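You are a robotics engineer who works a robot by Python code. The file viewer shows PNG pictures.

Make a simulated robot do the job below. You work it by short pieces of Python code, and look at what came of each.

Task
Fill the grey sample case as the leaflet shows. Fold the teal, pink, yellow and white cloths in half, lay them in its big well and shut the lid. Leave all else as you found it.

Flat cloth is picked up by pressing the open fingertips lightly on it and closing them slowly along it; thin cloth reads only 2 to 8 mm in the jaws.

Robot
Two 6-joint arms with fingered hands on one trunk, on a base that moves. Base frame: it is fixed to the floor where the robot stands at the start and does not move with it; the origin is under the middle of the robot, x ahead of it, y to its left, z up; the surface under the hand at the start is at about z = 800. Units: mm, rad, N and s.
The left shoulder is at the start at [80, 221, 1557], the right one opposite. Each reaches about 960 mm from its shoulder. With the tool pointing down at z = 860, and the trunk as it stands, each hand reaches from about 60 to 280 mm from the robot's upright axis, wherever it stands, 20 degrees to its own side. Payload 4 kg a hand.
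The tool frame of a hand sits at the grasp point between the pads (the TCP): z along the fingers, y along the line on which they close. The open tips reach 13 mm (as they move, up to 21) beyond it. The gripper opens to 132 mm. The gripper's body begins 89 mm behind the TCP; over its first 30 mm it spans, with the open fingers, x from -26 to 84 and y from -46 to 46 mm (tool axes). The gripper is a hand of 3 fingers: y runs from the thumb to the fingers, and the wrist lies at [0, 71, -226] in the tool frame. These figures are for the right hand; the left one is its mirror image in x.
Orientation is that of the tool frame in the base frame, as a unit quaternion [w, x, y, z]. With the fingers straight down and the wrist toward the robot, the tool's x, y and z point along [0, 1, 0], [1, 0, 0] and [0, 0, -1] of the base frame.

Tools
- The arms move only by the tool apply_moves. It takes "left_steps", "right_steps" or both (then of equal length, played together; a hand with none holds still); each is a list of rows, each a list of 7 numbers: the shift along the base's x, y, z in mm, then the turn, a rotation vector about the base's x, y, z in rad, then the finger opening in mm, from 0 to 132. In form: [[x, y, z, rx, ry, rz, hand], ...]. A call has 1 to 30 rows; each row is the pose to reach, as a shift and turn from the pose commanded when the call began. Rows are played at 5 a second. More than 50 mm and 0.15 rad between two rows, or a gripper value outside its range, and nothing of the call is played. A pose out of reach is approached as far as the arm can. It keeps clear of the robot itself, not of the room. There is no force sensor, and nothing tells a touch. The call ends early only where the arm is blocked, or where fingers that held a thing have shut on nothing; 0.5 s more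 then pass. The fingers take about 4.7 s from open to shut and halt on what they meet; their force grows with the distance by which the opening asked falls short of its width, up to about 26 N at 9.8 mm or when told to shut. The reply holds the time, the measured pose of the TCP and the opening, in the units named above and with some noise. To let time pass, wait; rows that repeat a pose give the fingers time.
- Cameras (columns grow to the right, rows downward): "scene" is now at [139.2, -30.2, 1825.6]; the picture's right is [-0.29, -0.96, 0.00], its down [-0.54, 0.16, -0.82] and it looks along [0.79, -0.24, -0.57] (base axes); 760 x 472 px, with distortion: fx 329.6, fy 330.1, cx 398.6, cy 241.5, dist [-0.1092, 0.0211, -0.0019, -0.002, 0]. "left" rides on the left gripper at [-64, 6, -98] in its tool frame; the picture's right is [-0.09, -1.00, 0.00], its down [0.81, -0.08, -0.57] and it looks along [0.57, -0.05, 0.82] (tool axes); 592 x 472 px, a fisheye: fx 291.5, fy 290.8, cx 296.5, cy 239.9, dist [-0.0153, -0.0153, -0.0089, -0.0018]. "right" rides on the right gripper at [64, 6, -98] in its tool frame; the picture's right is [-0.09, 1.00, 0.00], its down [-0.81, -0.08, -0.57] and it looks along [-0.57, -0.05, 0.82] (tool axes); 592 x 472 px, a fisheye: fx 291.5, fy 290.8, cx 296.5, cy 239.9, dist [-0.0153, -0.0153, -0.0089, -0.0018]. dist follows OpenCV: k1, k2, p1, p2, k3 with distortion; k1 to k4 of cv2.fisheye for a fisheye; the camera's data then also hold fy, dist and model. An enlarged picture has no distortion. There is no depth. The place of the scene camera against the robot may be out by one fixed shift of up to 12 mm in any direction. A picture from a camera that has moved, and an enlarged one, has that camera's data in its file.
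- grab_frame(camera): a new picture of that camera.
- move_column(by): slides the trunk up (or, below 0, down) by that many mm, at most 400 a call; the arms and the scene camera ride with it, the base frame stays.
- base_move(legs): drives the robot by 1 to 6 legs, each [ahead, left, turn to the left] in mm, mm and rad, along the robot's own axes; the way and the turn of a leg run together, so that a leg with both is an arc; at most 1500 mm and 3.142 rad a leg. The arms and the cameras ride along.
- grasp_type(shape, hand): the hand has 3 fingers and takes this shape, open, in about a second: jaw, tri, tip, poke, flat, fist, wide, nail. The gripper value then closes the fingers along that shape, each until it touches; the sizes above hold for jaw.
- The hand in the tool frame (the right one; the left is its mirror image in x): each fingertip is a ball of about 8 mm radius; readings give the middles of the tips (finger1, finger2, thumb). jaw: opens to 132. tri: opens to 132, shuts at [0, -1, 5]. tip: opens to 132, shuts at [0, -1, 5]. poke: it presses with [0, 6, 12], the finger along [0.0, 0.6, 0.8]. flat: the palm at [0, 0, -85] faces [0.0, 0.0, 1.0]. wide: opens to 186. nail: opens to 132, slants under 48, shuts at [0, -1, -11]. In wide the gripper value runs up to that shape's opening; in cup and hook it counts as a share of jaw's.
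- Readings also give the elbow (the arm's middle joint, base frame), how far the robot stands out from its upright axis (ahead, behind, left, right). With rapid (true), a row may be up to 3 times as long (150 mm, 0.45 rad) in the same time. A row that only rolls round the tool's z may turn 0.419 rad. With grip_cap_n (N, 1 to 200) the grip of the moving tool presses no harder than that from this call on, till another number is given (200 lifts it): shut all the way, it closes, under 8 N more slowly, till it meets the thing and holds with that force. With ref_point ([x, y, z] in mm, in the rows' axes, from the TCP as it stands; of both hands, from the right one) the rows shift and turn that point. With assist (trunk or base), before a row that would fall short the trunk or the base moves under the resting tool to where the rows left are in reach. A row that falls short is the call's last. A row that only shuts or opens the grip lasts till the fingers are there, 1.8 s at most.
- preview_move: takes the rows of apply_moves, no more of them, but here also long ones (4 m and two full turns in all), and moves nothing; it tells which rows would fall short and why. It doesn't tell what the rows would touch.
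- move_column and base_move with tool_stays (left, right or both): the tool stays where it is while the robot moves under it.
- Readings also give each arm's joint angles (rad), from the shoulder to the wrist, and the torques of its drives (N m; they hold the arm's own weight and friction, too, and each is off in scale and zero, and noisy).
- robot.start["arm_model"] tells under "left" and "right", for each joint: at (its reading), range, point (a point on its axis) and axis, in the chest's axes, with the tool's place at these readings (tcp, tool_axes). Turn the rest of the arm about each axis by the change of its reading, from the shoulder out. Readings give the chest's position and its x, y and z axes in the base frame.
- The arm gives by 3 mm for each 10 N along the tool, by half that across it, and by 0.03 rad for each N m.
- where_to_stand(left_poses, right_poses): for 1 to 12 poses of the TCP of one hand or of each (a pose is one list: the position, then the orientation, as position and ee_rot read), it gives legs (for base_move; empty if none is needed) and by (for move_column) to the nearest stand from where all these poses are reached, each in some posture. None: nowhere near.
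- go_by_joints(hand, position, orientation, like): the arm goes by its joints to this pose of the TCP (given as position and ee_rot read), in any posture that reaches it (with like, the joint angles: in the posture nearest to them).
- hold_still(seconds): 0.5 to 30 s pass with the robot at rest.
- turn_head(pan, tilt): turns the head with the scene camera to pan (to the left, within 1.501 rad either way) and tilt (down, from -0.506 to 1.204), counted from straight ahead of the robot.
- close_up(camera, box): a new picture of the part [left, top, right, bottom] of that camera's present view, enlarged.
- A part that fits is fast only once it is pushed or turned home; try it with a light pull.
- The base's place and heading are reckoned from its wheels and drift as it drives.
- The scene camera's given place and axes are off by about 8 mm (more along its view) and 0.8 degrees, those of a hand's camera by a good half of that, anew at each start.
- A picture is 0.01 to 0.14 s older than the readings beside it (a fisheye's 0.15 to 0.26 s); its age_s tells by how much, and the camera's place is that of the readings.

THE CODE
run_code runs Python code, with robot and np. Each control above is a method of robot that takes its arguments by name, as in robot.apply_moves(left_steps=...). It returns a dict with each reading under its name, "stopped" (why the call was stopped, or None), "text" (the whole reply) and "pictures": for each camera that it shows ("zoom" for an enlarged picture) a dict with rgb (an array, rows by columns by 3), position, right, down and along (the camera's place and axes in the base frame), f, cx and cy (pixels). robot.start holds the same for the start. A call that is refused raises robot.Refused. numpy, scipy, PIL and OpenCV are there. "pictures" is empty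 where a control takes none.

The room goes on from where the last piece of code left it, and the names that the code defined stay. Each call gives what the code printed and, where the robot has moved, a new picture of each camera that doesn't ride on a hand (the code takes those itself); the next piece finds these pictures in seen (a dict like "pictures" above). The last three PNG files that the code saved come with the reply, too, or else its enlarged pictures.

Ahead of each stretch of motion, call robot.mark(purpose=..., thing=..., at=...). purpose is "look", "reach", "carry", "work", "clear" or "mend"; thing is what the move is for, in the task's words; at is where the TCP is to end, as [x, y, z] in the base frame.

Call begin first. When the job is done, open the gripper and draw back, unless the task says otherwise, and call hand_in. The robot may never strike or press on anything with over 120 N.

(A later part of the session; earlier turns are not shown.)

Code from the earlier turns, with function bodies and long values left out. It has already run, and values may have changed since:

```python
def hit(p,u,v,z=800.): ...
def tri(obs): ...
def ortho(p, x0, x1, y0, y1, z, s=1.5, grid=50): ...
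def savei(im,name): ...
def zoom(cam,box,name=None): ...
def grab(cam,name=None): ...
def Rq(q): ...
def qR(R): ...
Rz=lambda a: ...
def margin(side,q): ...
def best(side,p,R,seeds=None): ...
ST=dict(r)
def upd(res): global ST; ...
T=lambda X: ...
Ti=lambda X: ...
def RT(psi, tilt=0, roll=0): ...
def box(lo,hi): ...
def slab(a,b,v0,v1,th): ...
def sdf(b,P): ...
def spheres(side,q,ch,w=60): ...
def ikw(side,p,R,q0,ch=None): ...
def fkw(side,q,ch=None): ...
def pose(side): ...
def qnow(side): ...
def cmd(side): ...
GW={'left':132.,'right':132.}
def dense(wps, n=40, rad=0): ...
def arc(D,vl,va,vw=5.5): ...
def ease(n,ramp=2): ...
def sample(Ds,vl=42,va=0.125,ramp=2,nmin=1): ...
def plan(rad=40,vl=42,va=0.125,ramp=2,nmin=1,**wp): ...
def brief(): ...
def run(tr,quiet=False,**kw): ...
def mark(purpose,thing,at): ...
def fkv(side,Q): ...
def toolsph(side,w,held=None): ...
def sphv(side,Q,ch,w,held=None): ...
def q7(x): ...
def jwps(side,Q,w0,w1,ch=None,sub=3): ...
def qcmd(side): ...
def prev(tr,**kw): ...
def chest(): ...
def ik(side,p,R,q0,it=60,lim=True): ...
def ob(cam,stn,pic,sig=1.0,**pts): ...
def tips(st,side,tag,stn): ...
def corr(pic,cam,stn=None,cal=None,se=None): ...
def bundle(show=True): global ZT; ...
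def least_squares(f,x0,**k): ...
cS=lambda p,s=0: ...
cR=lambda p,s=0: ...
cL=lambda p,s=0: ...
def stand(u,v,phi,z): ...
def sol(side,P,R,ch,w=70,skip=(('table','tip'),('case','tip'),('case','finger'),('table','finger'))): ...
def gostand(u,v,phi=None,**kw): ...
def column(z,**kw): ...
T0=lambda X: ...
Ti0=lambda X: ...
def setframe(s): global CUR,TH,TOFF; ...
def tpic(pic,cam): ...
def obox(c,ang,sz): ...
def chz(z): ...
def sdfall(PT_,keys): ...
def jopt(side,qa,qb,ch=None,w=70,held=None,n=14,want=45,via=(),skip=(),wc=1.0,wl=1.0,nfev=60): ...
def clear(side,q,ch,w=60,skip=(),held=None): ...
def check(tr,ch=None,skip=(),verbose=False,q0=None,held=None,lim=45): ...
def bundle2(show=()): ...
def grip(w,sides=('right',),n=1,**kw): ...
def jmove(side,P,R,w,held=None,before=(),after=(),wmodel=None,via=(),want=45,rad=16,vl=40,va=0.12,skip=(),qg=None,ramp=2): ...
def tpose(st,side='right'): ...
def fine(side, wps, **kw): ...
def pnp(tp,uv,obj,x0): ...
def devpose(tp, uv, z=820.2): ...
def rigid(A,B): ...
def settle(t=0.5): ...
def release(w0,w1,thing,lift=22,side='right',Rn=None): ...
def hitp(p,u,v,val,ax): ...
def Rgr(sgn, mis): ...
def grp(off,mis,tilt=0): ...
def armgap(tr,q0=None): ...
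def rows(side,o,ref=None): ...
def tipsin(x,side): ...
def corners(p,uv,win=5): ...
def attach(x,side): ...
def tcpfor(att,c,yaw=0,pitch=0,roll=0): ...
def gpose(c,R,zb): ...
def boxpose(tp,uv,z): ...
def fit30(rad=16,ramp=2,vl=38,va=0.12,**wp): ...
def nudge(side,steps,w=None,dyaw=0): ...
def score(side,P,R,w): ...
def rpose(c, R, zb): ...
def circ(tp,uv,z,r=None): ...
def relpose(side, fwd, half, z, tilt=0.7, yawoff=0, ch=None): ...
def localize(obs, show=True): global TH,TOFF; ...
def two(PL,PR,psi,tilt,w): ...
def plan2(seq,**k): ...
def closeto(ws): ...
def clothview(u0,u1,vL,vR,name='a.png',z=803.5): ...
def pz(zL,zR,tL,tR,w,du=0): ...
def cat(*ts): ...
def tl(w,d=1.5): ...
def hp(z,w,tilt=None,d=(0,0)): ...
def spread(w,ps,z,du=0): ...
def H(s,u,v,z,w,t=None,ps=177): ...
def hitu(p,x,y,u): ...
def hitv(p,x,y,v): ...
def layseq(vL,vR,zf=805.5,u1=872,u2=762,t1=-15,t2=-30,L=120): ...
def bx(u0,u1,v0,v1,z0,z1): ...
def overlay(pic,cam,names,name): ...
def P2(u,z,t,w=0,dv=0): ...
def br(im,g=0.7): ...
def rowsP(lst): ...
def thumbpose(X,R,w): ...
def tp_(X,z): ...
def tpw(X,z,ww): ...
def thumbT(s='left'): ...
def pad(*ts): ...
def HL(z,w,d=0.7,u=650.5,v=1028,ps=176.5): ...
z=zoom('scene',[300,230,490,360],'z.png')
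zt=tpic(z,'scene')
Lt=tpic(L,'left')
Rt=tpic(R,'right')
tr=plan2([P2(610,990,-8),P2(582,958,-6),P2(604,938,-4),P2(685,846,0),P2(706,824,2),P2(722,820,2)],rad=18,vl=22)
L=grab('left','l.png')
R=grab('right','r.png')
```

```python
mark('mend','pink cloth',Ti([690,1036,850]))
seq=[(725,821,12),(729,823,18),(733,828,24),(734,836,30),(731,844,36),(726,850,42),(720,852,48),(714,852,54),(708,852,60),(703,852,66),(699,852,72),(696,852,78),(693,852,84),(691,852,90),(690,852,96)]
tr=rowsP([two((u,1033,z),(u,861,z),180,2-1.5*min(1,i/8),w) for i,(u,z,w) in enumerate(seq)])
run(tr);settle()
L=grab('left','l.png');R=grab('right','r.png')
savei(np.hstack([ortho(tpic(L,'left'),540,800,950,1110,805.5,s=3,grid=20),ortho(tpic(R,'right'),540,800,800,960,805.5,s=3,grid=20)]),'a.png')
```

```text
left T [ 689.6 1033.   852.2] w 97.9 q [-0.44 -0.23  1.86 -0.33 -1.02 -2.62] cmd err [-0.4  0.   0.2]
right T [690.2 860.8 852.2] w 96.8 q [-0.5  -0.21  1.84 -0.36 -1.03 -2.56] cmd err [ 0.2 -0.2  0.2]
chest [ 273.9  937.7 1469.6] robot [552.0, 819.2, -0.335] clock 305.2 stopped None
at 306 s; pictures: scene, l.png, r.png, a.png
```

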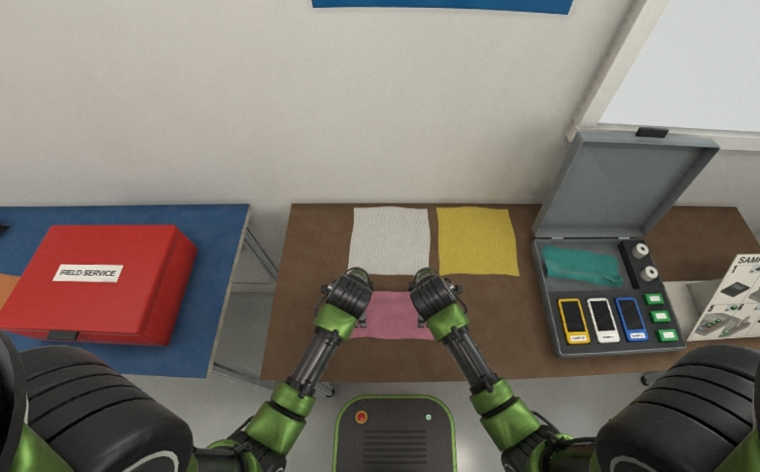

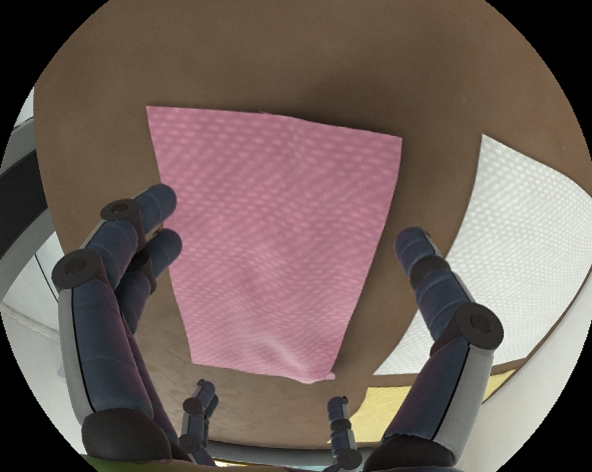

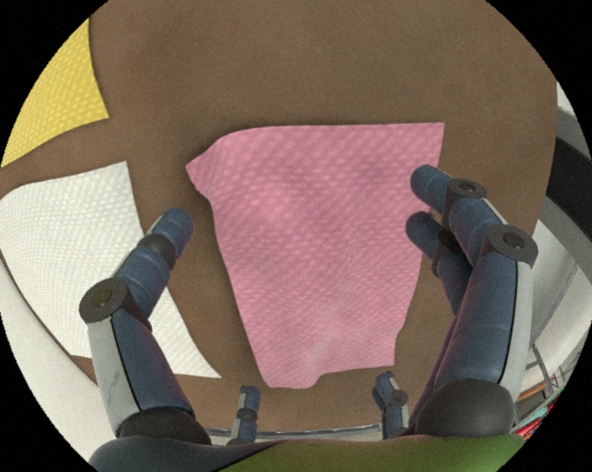

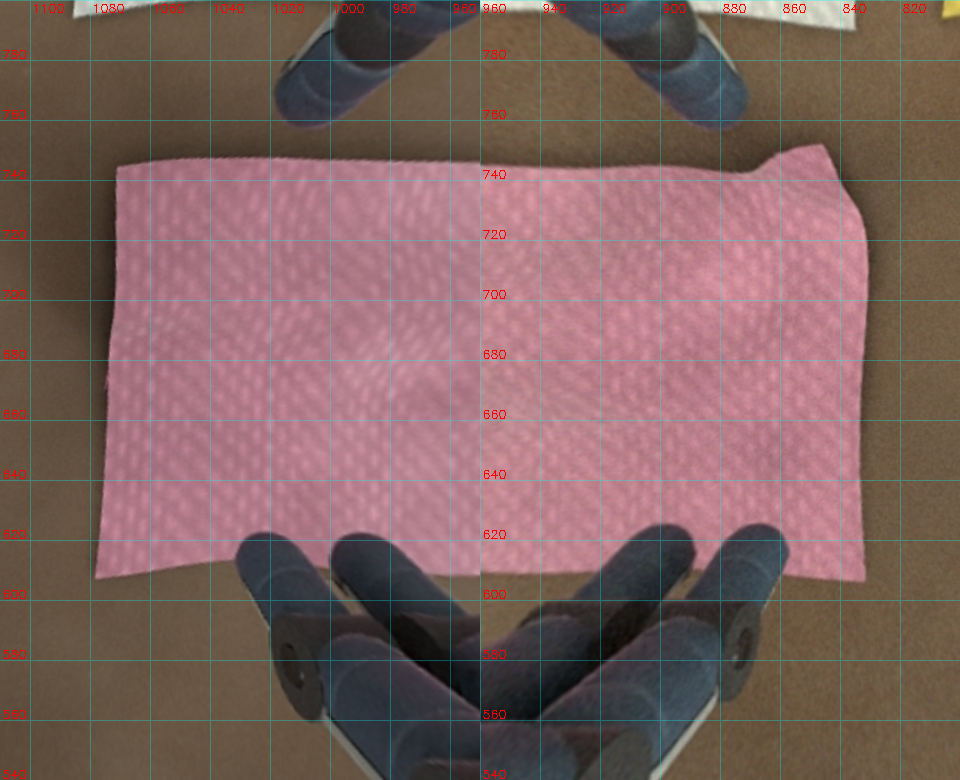

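```python
d=zoom('left',[230,90,420,200],'zl.png');e=zoom('right',[240,320,420,420],'zr2.png');f_=zoom('left',[170,320,370,410],'zl2.png')
dt=tpic(d,'left');et=tpic(e,'right');ft=tpic(f_,'left')
```

```text
at 306 s; pictures: zl.png, zr2.png, zl2.png
```

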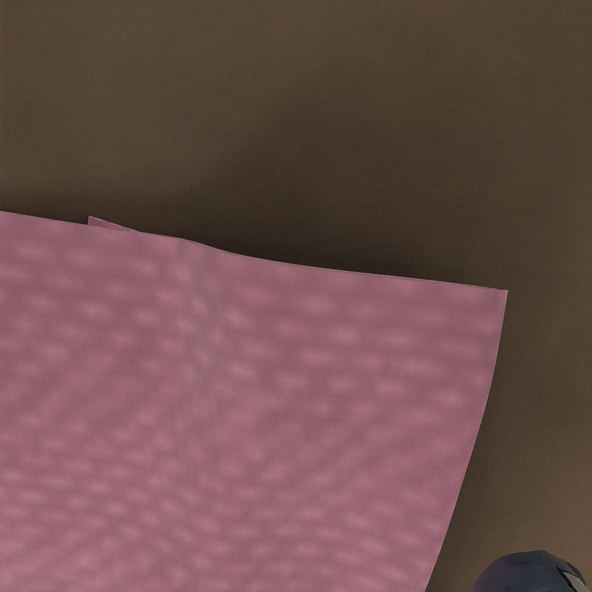

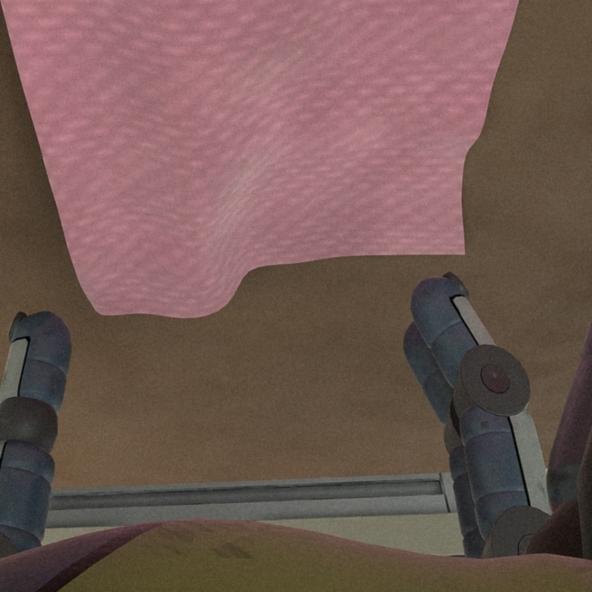

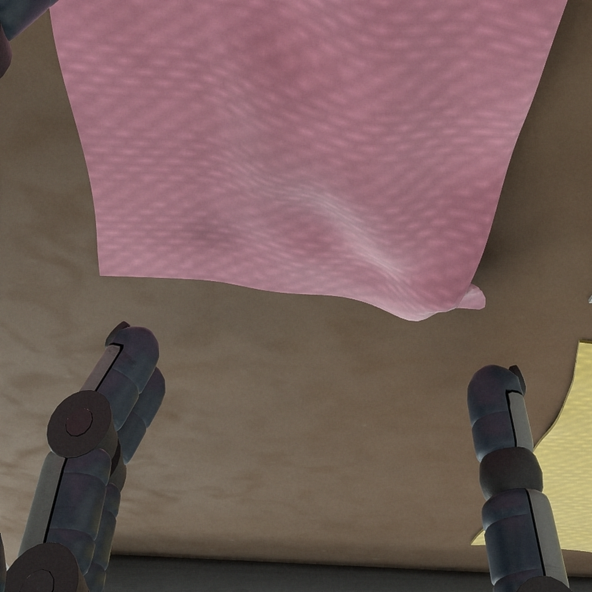

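```python
print('left fold corner',tri([(dt,508,290),(et,101,314)]))
for p in ((101,314),(140,315),(190,318),(220,309),(235,290),(250,269),(300,262),(360,255),(465,254)): print(p,hitv(et,*p,1072).round(1))
Rt=tpic(R,'right');print('right tip',tri([(Rt,186,166),(ft,485,307)]))
for p in ((100,275),(200,280),(280,293),(350,298),(415,320),(450,309),(485,307),(478,284)): print(p,hitv(ft,*p,835).round(1),hitv(ft,*p,860).round(1))
```

```text
left fold corner (array([ 738.27, 1073.32,  817.79]), [1.5174172431350101, 1.5174172431351154])
(101, 314) [ 736.6 1072.   817.9]
(140, 315) [ 723. 1072.  819.]
(190, 318) [ 705.7 1072.   821. ]
(220, 309) [ 695.3 1072.   818.6]
(235, 290) [ 689.6 1072.   812.5]
(250, 269) [ 683.7 1072.   805.3]
(300, 262) [ 665.7 1072.   803.9]
(360, 255) [ 644.  1072.   802.7]
(465, 254) [ 607.4 1072.   804.7]
right tip (array([749.56, 844.29, 811.86]), [0.9919284024877059, 0.99192840248751])
(100, 275) [606.3 835.  805. ] [614.1 860.  818.8]
(200, 280) [643.5 835.  804.3] [647.8 860.  818.2]
(280, 293) [674.3 835.  807.2] [675.6 860.  820.8]
(350, 298) [700.8 835.  807.3] [699.6 860.  820.9]
(415, 320) [725.5 835.  813.9] [722.  860.  826.9]
(450, 309) [739.1 835.  808.9] [734.3 860.  822.3]
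(485, 307) [752.7 835.  807.2] [746.6 860.  820.8]
(478, 284) [750.9 835.  798.3] [745.  860.  812.7]
at 306 s; pictures: none, as the robot has not moved
```

```python
mark('mend','pink cloth',Ti([714,1040,812]))
def PP(u,z,w,t=0.0,vl=1040,vr=868): return two((u,vl,z),(u,vr,z),180,t,w)
seq=[PP(692,851,103,0.4,1035,863),PP(695,849,109,0.3,1038,866),PP(698,845,115,0.2),PP(700,840,121),PP(700,833,127),PP(700,825,132),PP(700,817,132),PP(700,812.2,132),PP(700,812.2,132)]
for w in (128,124,120,116,112,108,104): seq.append(PP(700+(132-w)/2,812.2,w))
tr=rowsP(seq);armgap(tr)
run(tr);settle();print(ST['left_fingertips'],ST['right_fingertips'])
L=grab('left','l.png');R=grab('right','r.png')
savei(np.hstack([ortho(tpic(L,'left'),540,800,950,1110,805.5,s=3,grid=20),ortho(tpic(R,'right'),540,800,800,960,805.5,s=3,grid=20)]),'a.png')
```

```text
arm gap (44, 0, 'wrist', 'wrist')
left T [ 712.  1039.9  814.3] w 51.1 q [-0.39 -0.17  1.7  -0.32 -0.9  -2.63] cmd err [-2.  -0.1  2.1]
right T [713.  868.2 814.3] w 46.8 q [-0.48 -0.13  1.66 -0.38 -0.93 -2.53] cmd err [-1.   0.2  2.1]
chest [ 272.5  937.7 1469.5] robot [552.0, 819.2, -0.335] clock 309.5 stopped None
[[-12.0, 35.7, 5.6], [12.5, 32.7, 5.2], [0.4, -31.9, 2.7]] [[12.2, 31.7, 5.7], [-11.6, 29.8, 4.7], [-0.1, -29.7, 3.5]]
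at 310 s; pictures: scene, l.png, r.png, a.png
```

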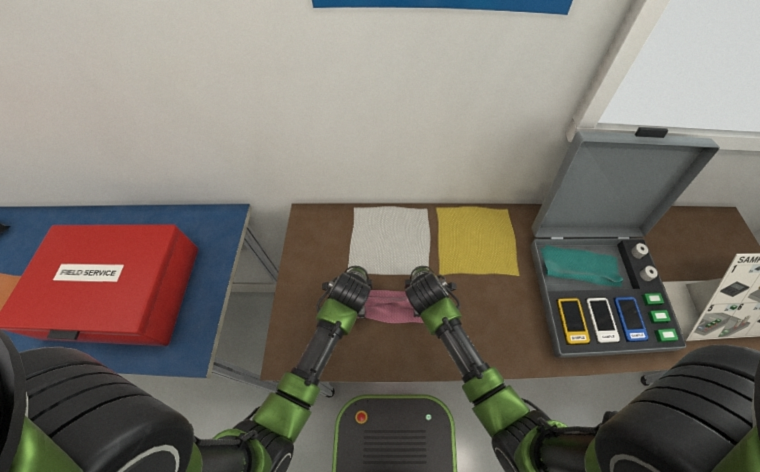

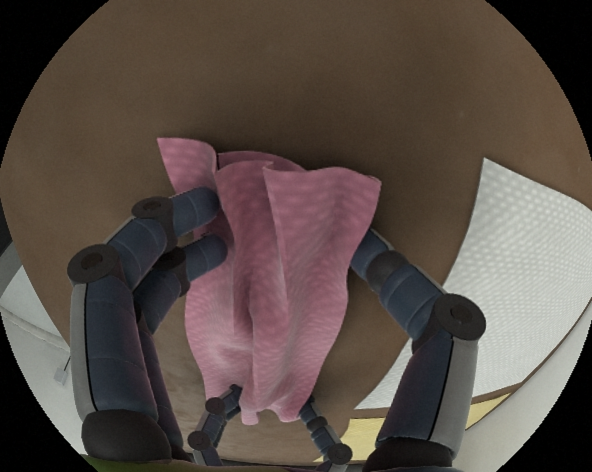

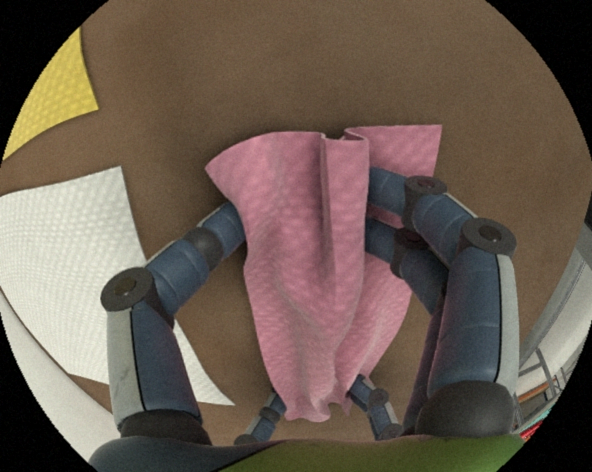

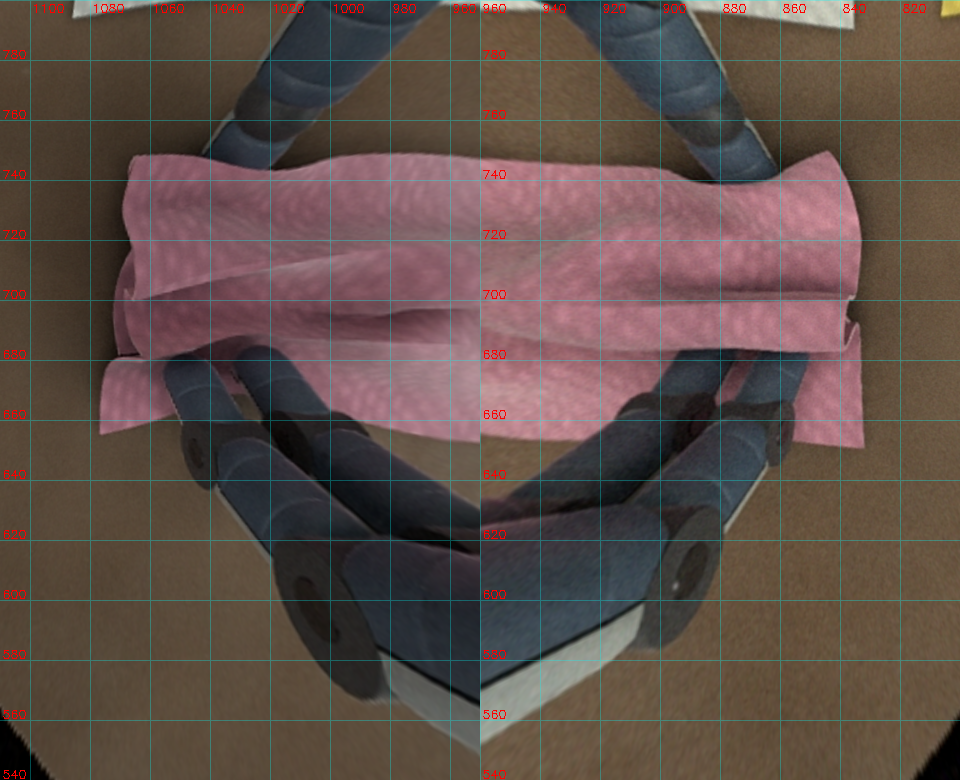

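```python
mark('mend','pink cloth',Ti([695,1040,812]))
GW['left']=51.;GW['right']=47.
seq=[]
for w in np.linspace(56,132,15):
    seq.append(PP(713-18*(w-50)/82,812.2,float(w),t=-0.6))
seq.append(seq[-1])
tr=rowsP(seq)
run(tr);settle();print(ST['left_fingertips'],ST['right_fingertips'])
L=grab('left','l.png');R=grab('right','r.png')
savei(np.hstack([ortho(tpic(L,'left'),540,800,950,1110,805.5,s=3,grid=20),ortho(tpic(R,'right'),540,800,800,960,805.5,s=3,grid=20)]),'a.png')
```

```text
left T [ 694.9 1039.2  813.7] w 131.4 q [-0.42 -0.22  1.74 -0.35 -0.89 -2.59] cmd err [-0.1 -0.8  1.5]
right T [695.9 868.6 814.3] w 132.1 q [-0.51 -0.18  1.7  -0.41 -0.93 -2.49] cmd err [0.9 0.6 2.1]
chest [ 273.4  937.8 1469.6] robot [551.9, 819.2, -0.335] clock 314.0 stopped None
[[-12.6, 73.5, 4.9], [12.1, 74.9, 4.3], [0.9, -75.2, 4.7]] [[12.1, 73.7, 4.7], [-11.0, 74.4, 1.9], [0.1, -74.7, 3.8]]
at 315 s; pictures: scene, l.png, r.png, a.png
```

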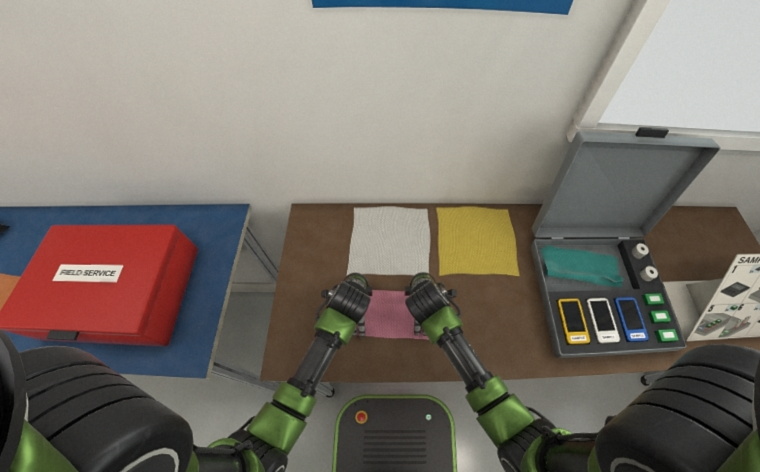

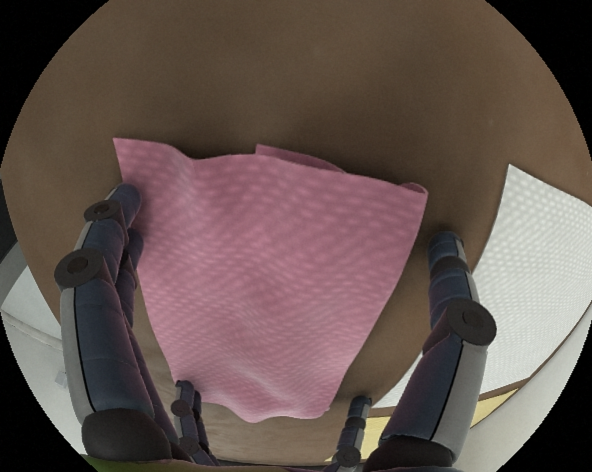

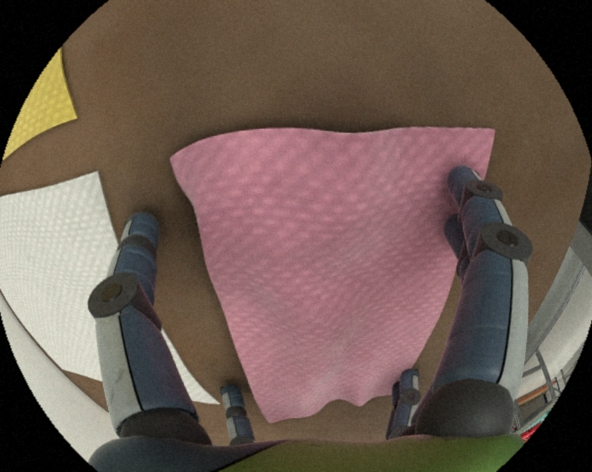

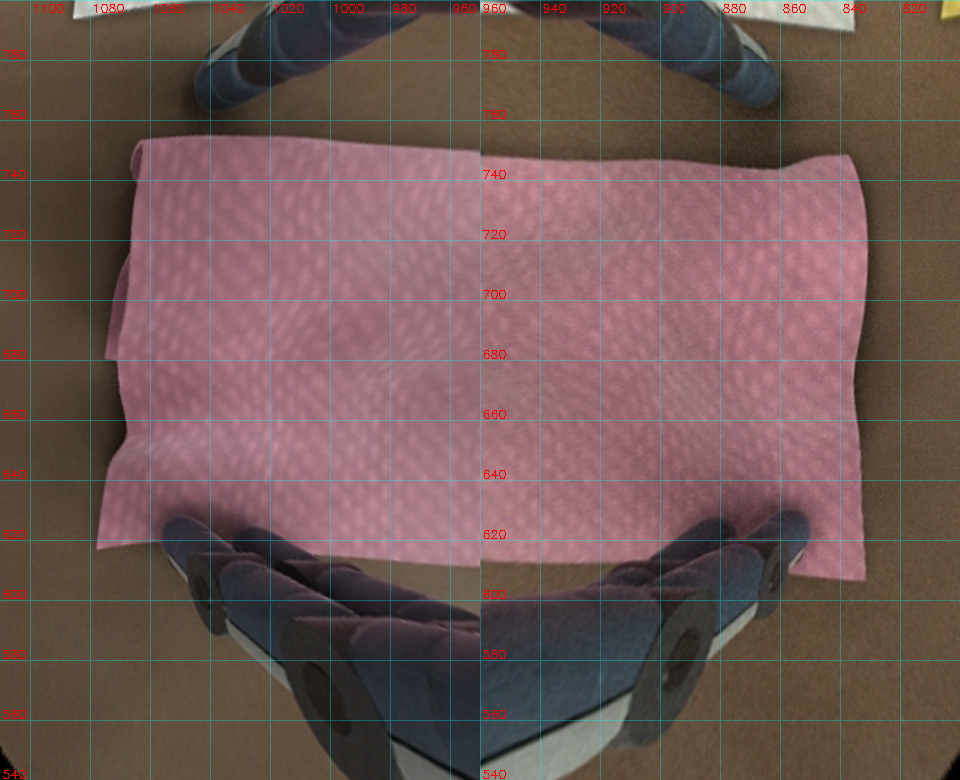

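```python
mark('mend','pink cloth',Ti([660,1040,822]))
R_=RT(180,7)
def TP(du,z,w=132,uL=701,uR=696,R_=R_): return dict(left=(thumbpose([uL+du,1038,z],R_,w),R_,float(w)),right=(thumbpose([uR+du,868,z],R_,w),R_,float(w)))
t0=rowsP([PP(695,820,132,t=0),PP(692,836,132,t=1.5),PP(672,848,132,t=4),TP(18,838),TP(2,830),TP(0,818),TP(0,809),TP(0,808.5)]+[TP(d,808.5) for d in (3,9,16,23,30,35)])
check(t0,lim=30,skip=(('table','tip'),));armgap(t0)
run(t0);settle();print(thumbT('left'),thumbT('right'))
L=grab('left','l.png');R=grab('right','r.png')
savei(np.hstack([ortho(tpic(L,'left'),540,800,950,1110,805.5,s=3,grid=20),ortho(tpic(R,'right'),540,800,800,960,805.5,s=3,grid=20)]),'a.png')
```

```text
left 14 rows; ikerr 0.000 margin 0.35 maxdq 0.08 q [-0.43 -0.23  1.8  -0.26 -1.05 -2.64] {}
right 14 rows; ikerr 0.000 margin 0.45 maxdq 0.08 q [-0.52 -0.21  1.77 -0.31 -1.08 -2.54] {}
arm gap (42, 3, 'wrist', 'wrist')
left T [ 659.8 1038.5  823. ] w 131.8 q [-0.43 -0.24  1.8  -0.27 -1.04 -2.64] cmd err [-2.3  0.5  1.4]
right T [655.7 868.1 822.8] w 132.1 q [-0.53 -0.21  1.77 -0.32 -1.07 -2.53] cmd err [-1.3  0.1  1.2]
chest [ 272.1  937.7 1469.6] robot [552.0, 819.2, -0.335] clock 317.8 stopped None
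[ 735.02 1038.59  809.58] [729.75 868.2  809.45]
at 318 s; pictures: scene, l.png, r.png, a.png
```

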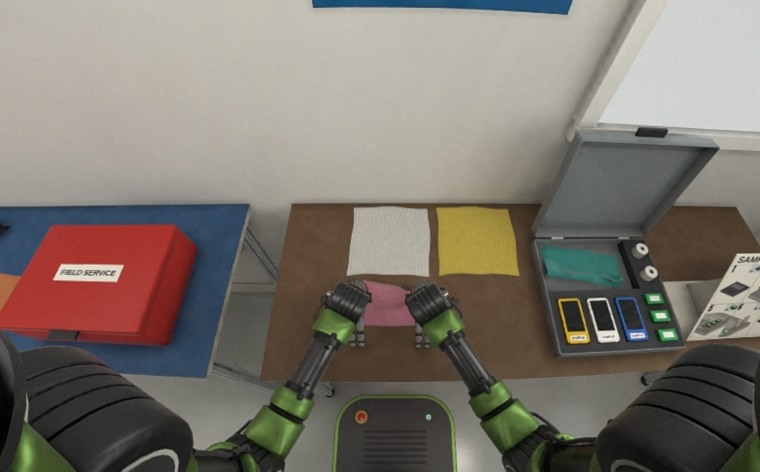

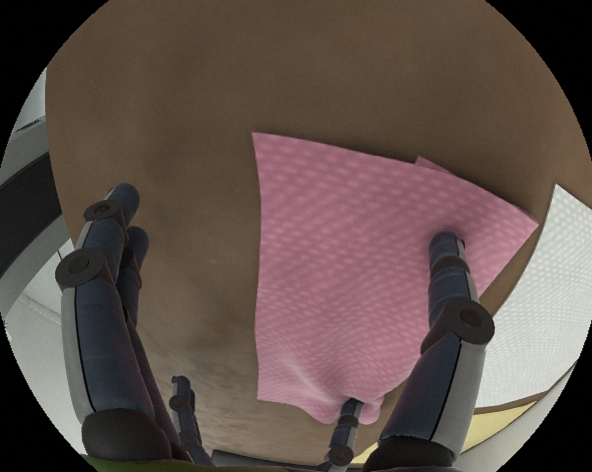

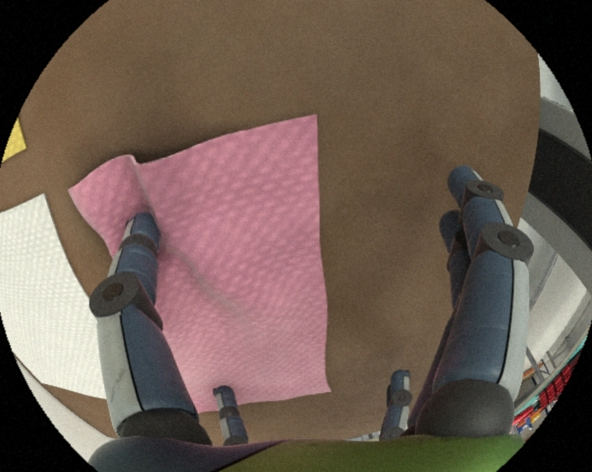

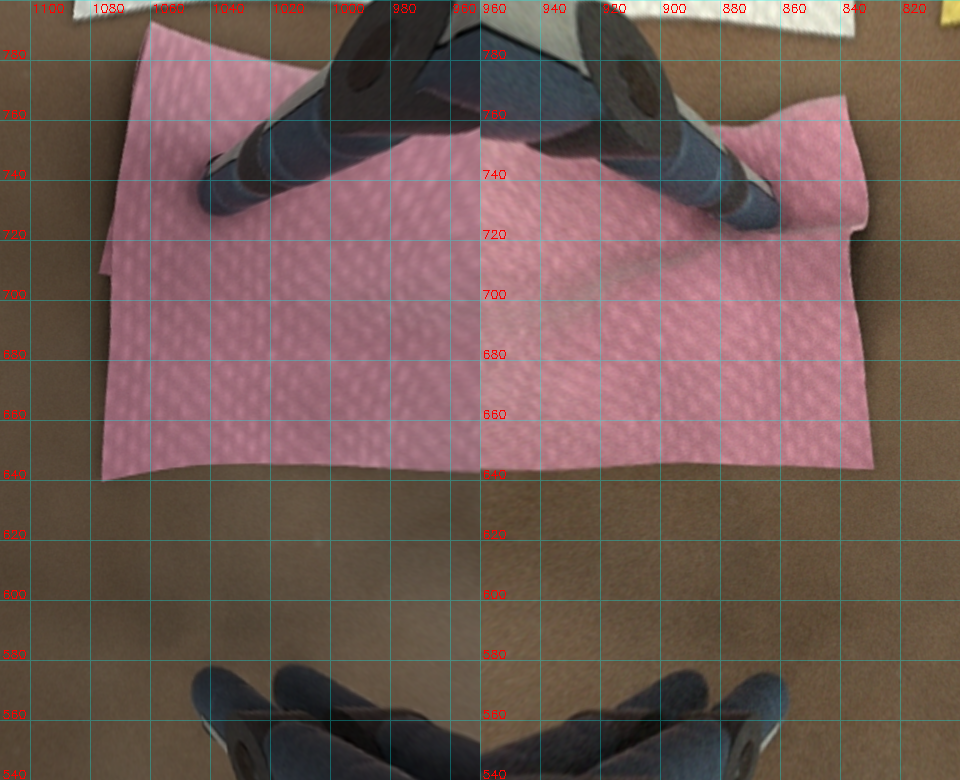

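```python
mark('mend','pink cloth',Ti([655,1040,813]))
HP={'left':[655.0,1040.0,179.5],'right':[656.0,866.0,179.5]}
ws=np.linspace(132,27,20)[1:]
zs=[832,842,848,851,852,852,852,851,850,848,846,844,841,838,835,831,827,823,819]
tr=cat(*[hp(z,w,tilt=max(tl(w,0.7),7-1.2*(i+1)),d=(6*max(0,1-i/10),0)) for i,(z,w) in enumerate(zip(zs,ws))],hp(815,27,tl(27,0.7)),hp(812.4,27,tl(27,0.7)))
armgap(tr);run(tr);settle();print(ST['left_fingertips'],ST['right_fingertips'])
L=grab('left','l.png');R=grab('right','r.png')
savei(np.hstack([ortho(tpic(L,'left'),580,810,950,1110,805.5,s=3,grid=20),ortho(tpic(R,'right'),580,810,800,960,805.5,s=3,grid=20)]),'a.png')
```

```text
arm gap (46, 0, 'wrist', 'wrist')
left T [ 654.6 1040.3  814.8] w 27.7 q [-0.47 -0.31  1.81 -0.37 -0.9  -2.54] cmd err [-0.4  0.3  2.4]
right T [655.7 866.5 814.2] w 24.8 q [-0.57 -0.26  1.77 -0.43 -0.96 -2.42] cmd err [-0.3  0.5  1.8]
chest [ 272.3  937.8 1469.8] robot [552.0, 819.2, -0.335] clock 323.7 stopped None
[[-12.1, 22.3, 3.9], [12.5, 20.7, 5.1], [0.1, -21.8, 3.3]] [[12.1, 20.5, 4.3], [-11.8, 20.9, 4.5], [0.1, -22.2, 4.2]]
at 324 s; pictures: scene, l.png, r.png, a.png
```

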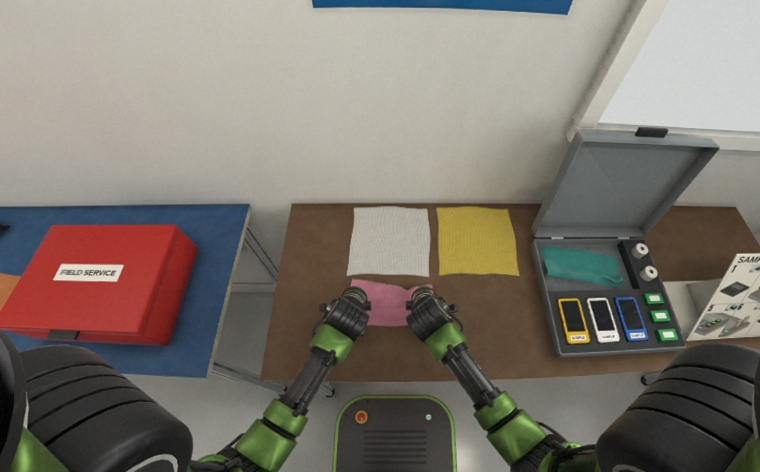

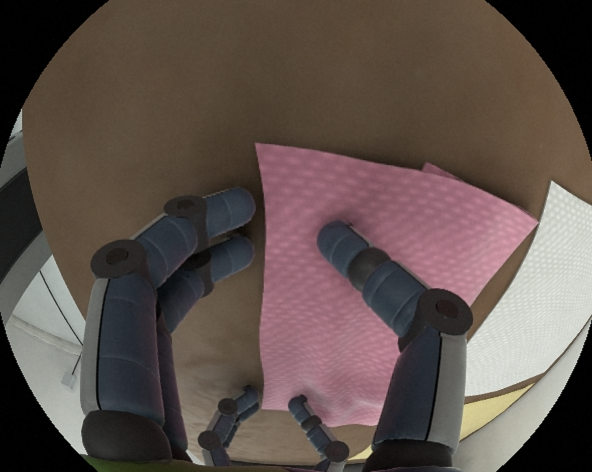

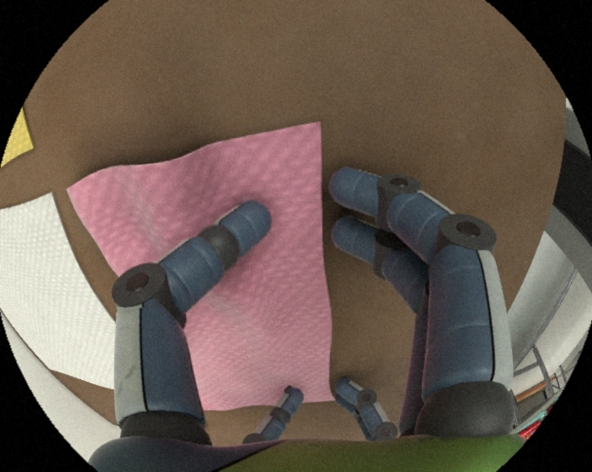

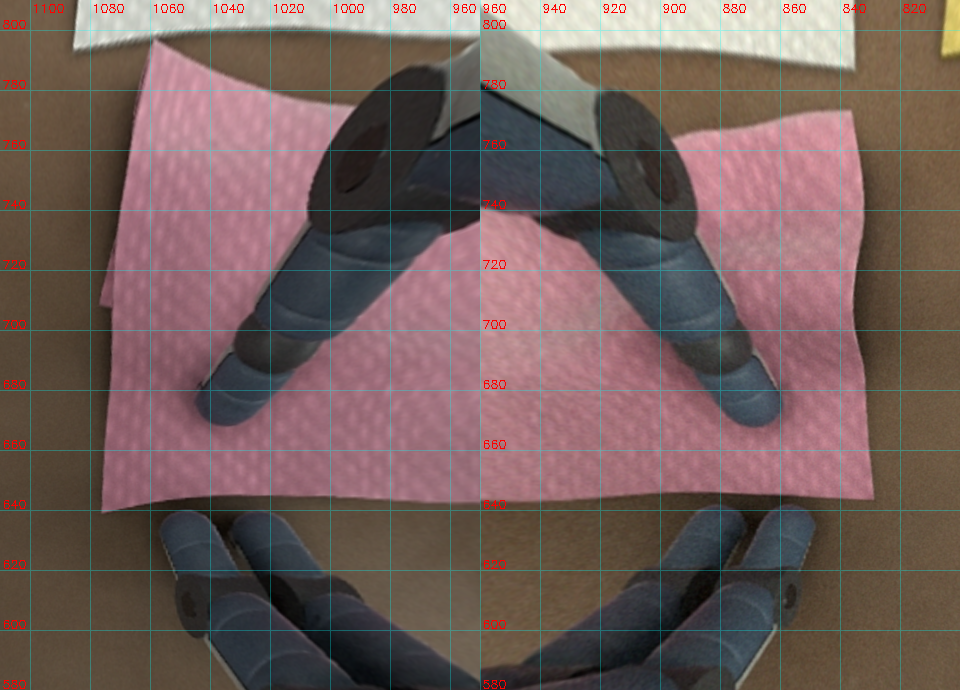

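```python
mark('mend','pink cloth',Ti([655,1040,812]))
tr=cat(*[hp(z,w,tilt=1.6) for z,w in ((812.5,23.5),(812.5,20),(812.3,16.5),(812.0,13),(811.5,0),(811.3,0),(811.3,0))])
run(tr);settle();print(ST['left_fingertips'],ST['right_fingertips'])
L=grab('left','l.png');R=grab('right','r.png')
savei(np.hstack([ortho(tpic(L,'left'),580,810,950,1110,805.5,s=3,grid=20),ortho(tpic(R,'right'),580,810,800,960,805.5,s=3,grid=20)]),'a.png')
```

```text
left T [ 654.6 1040.1  812.8] w 9.0 q [-0.46 -0.3   1.81 -0.35 -0.92 -2.56] cmd err [-0.4  0.1  1.5]
right T [657.6 866.8 814.9] w 0.0 q [-0.56 -0.25  1.77 -0.42 -0.97 -2.43] cmd err [1.6 0.8 3.6]
chest [ 273.   937.5 1469.6] robot [552.0, 819.2, -0.335] clock 327.2 stopped None
[[-12.6, 5.9, 3.5], [12.1, 7.5, 1.5], [-0.2, -3.4, -0.2]] [[12.1, 4.3, 4.2], [-12.1, 3.7, 5.6], [0.1, -8.1, 3.9]]
at 328 s; pictures: scene, l.png, r.png, a.png
```

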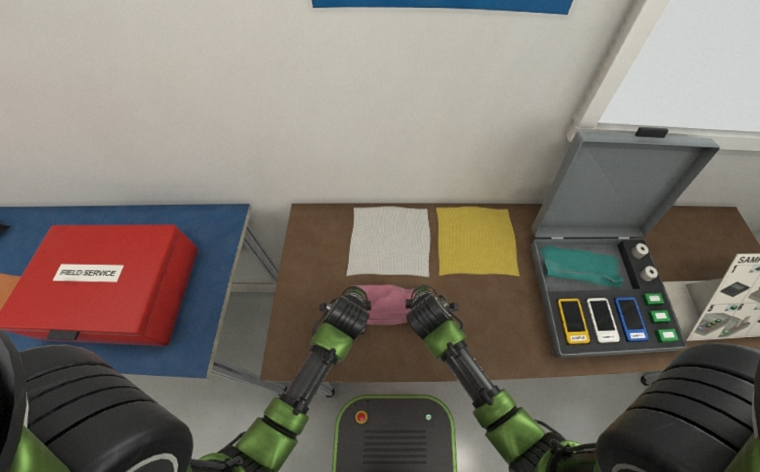

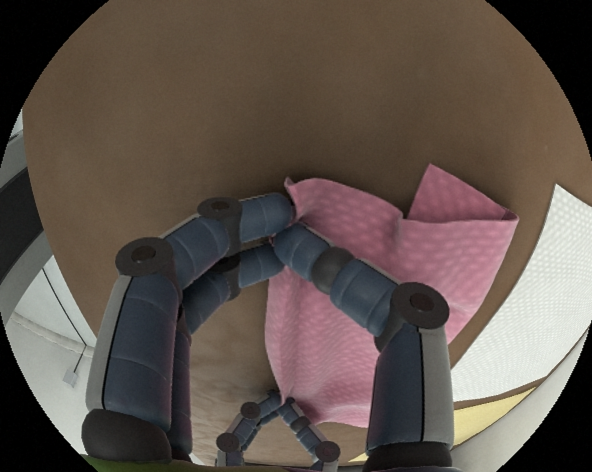

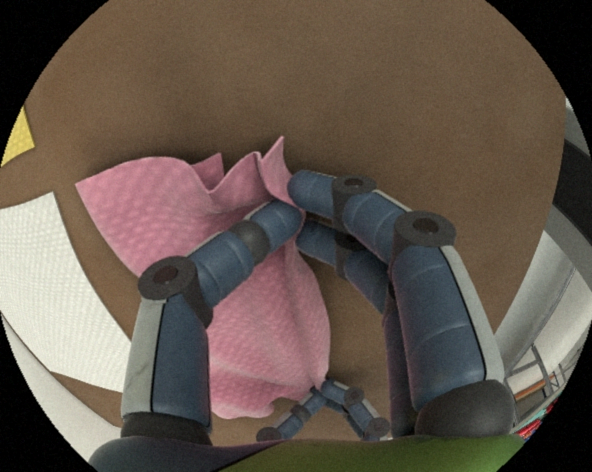

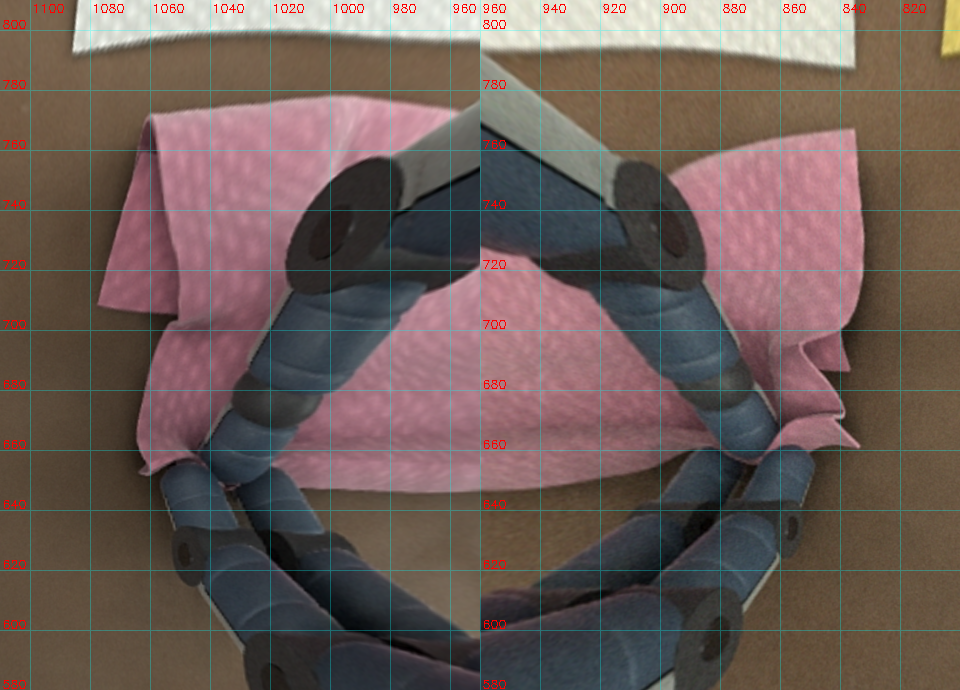

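```python
mark('mend','pink cloth',Ti([665,1040,865]))
tr=cat(*[hp(z,0,tilt=1.6,d=(du,0)) for z,du in ((817,0),(826,1),(839,3),(853,6),(865,10))])
run(tr);settle();print(ST['left_fingertips'],ST['right_fingertips'])
L=grab('left','l.png');R=grab('right','r.png');z=zoom('scene',[310,250,470,360],'z.png')
```

```text
left T [ 664.7 1040.4  865.3] w 7.9 q [-0.45 -0.29  1.95 -0.31 -1.06 -2.63] cmd err [-0.3  0.4  0.3]
right T [665.6 865.9 865.2] w 0.0 q [-0.54 -0.24  1.92 -0.37 -1.11 -2.52] cmd err [-0.4 -0.1  0.2]
chest [ 273.7  937.7 1469.6] robot [552.0, 819.2, -0.335] clock 329.5 stopped None
[[-12.6, 5.9, 3.5], [12.1, 7.5, 1.5], [-0.2, -3.4, -0.2]] [[12.1, 4.3, 4.2], [-12.1, 3.7, 5.6], [0.8, -7.0, 3.9]]
at 332 s; pictures: scene, l.png, r.png, z.png
```

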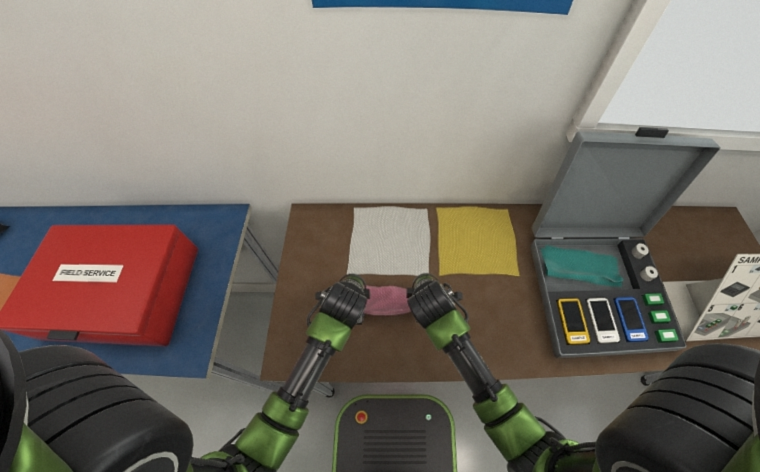

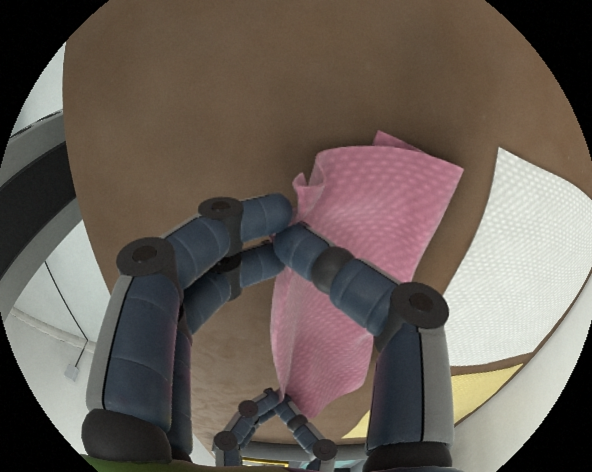

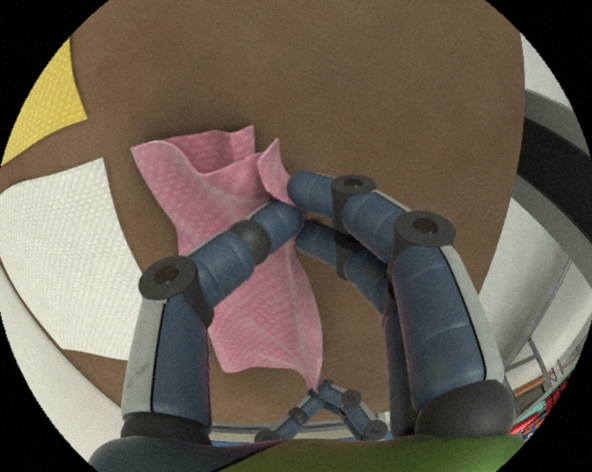

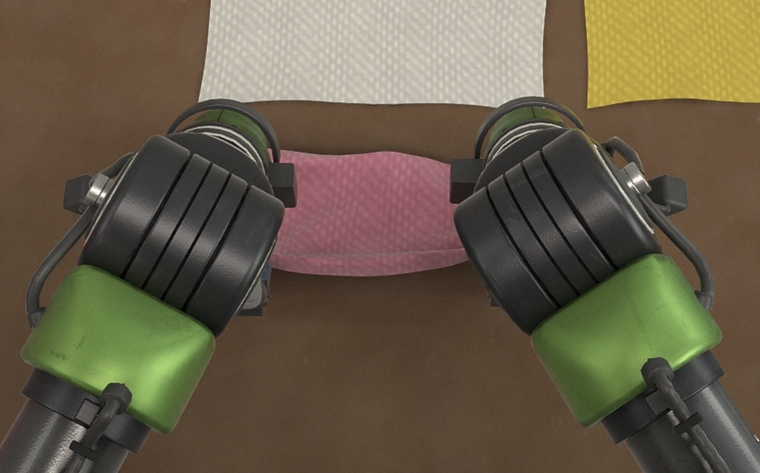

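```python
vL,vR=1040,866
tr=plan2([P2(715,950,-5),P2(745,1030,-12),P2(755,1092,-17)],rad=40,vl=30)
check(tr);armgap(tr);prev(tr)
```

```text
left 11 rows; ikerr 0.000 margin 0.18 maxdq 0.05 q [-0.42 -0.07  2.36 -0.35 -1.35 -2.82] {}
right 11 rows; ikerr 0.000 margin 0.24 maxdq 0.05 q [-0.51 -0.04  2.32 -0.43 -1.37 -2.76] {}
arm gap (46, 0, 'wrist', 'wrist')
every row is in reach
left fingertips at the last pose, as now bent (base frame): [[1041.0, 773.0, 1087.0], [1032.0, 751.0, 1088.0], [1045.0, 759.0, 1094.0]]
right fingertips at the last pose, as now bent (base frame): [[980.0, 584.0, 1086.0], [988.0, 607.0, 1086.0], [993.0, 593.0, 1090.0]]
at 335 s; pictures: scene
```

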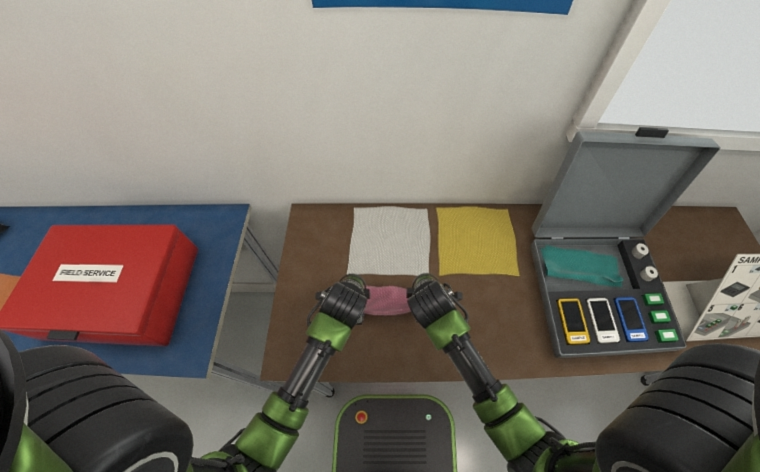

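```python
mark('carry','pink cloth',Ti([755,1040,1092]))
run(tr);settle();print(ST['left_fingertips'],ST['right_fingertips'])
L=grab('left','l.png');R=grab('right','r.png');z=zoom('scene',[300,200,490,340],'z.png')
ch=stand(265,330,0,1470)
for s,v in(('left',432),('right',258)):
    for (u,zz,t) in ((748,1092,-17),(750,1035,-15),(875,915,-12),(775,835,-5)):
        r=sol(s,(u,v,zz),RT(180,t),ch,w=8,skip=());print(s,u,zz,None if r is None else (round(float(r[1]),2),r[2][:2]))
```

```text
left T [ 754.6 1040.1 1091.4] w 7.6 q [-0.42 -0.08  2.36 -0.35 -1.35 -2.83] cmd err [-0.4  0.1 -0.6]
right T [ 755.6  866.4 1092.2] w 0.0 q [-0.51 -0.04  2.32 -0.43 -1.37 -2.76] cmd err [0.6 0.4 0.2]
chest [ 274.3  937.7 1469.6] robot [552.0, 819.2, -0.335] clock 337.7 stopped None
[[-12.6, 5.9, 3.5], [11.9, 6.5, 3.1], [-0.2, -3.4, -0.2]] [[12.1, 4.3, 4.2], [-12.1, 3.7, 5.6], [0.8, -7.0, 3.9]]
left 748 1092 (0.18, [(170, 'lidL', 'finger'), (174, 'lidT', 'finger')])
left 750 1035 (0.23, [(158, 'lidL', 'finger'), (178, 'yelP', 'tip')])
left 875 915 (0.22, [(46, 'lid', 'finger'), (50, 'lidL', 'cam')])
left 775 835 (0.32, [(16, 'cnear', 'tip'), (17, 'table', 'tip')])
right 748 1092 (0.24, [(140, 'leaf', 'cam'), (174, 'lidT', 'finger')])
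right 750 1035 (0.31, [(105, 'leaf', 'cam'), (171, 'rollP1', 'tip')])
right 875 915 (0.32, [(46, 'lid', 'finger'), (63, 'cfar', 'tip')])
right 775 835 (0.43, [(16, 'cnear', 'tip'), (17, 'table', 'tip')])
at 340 s; pictures: scene, l.png, r.png, z.png
```

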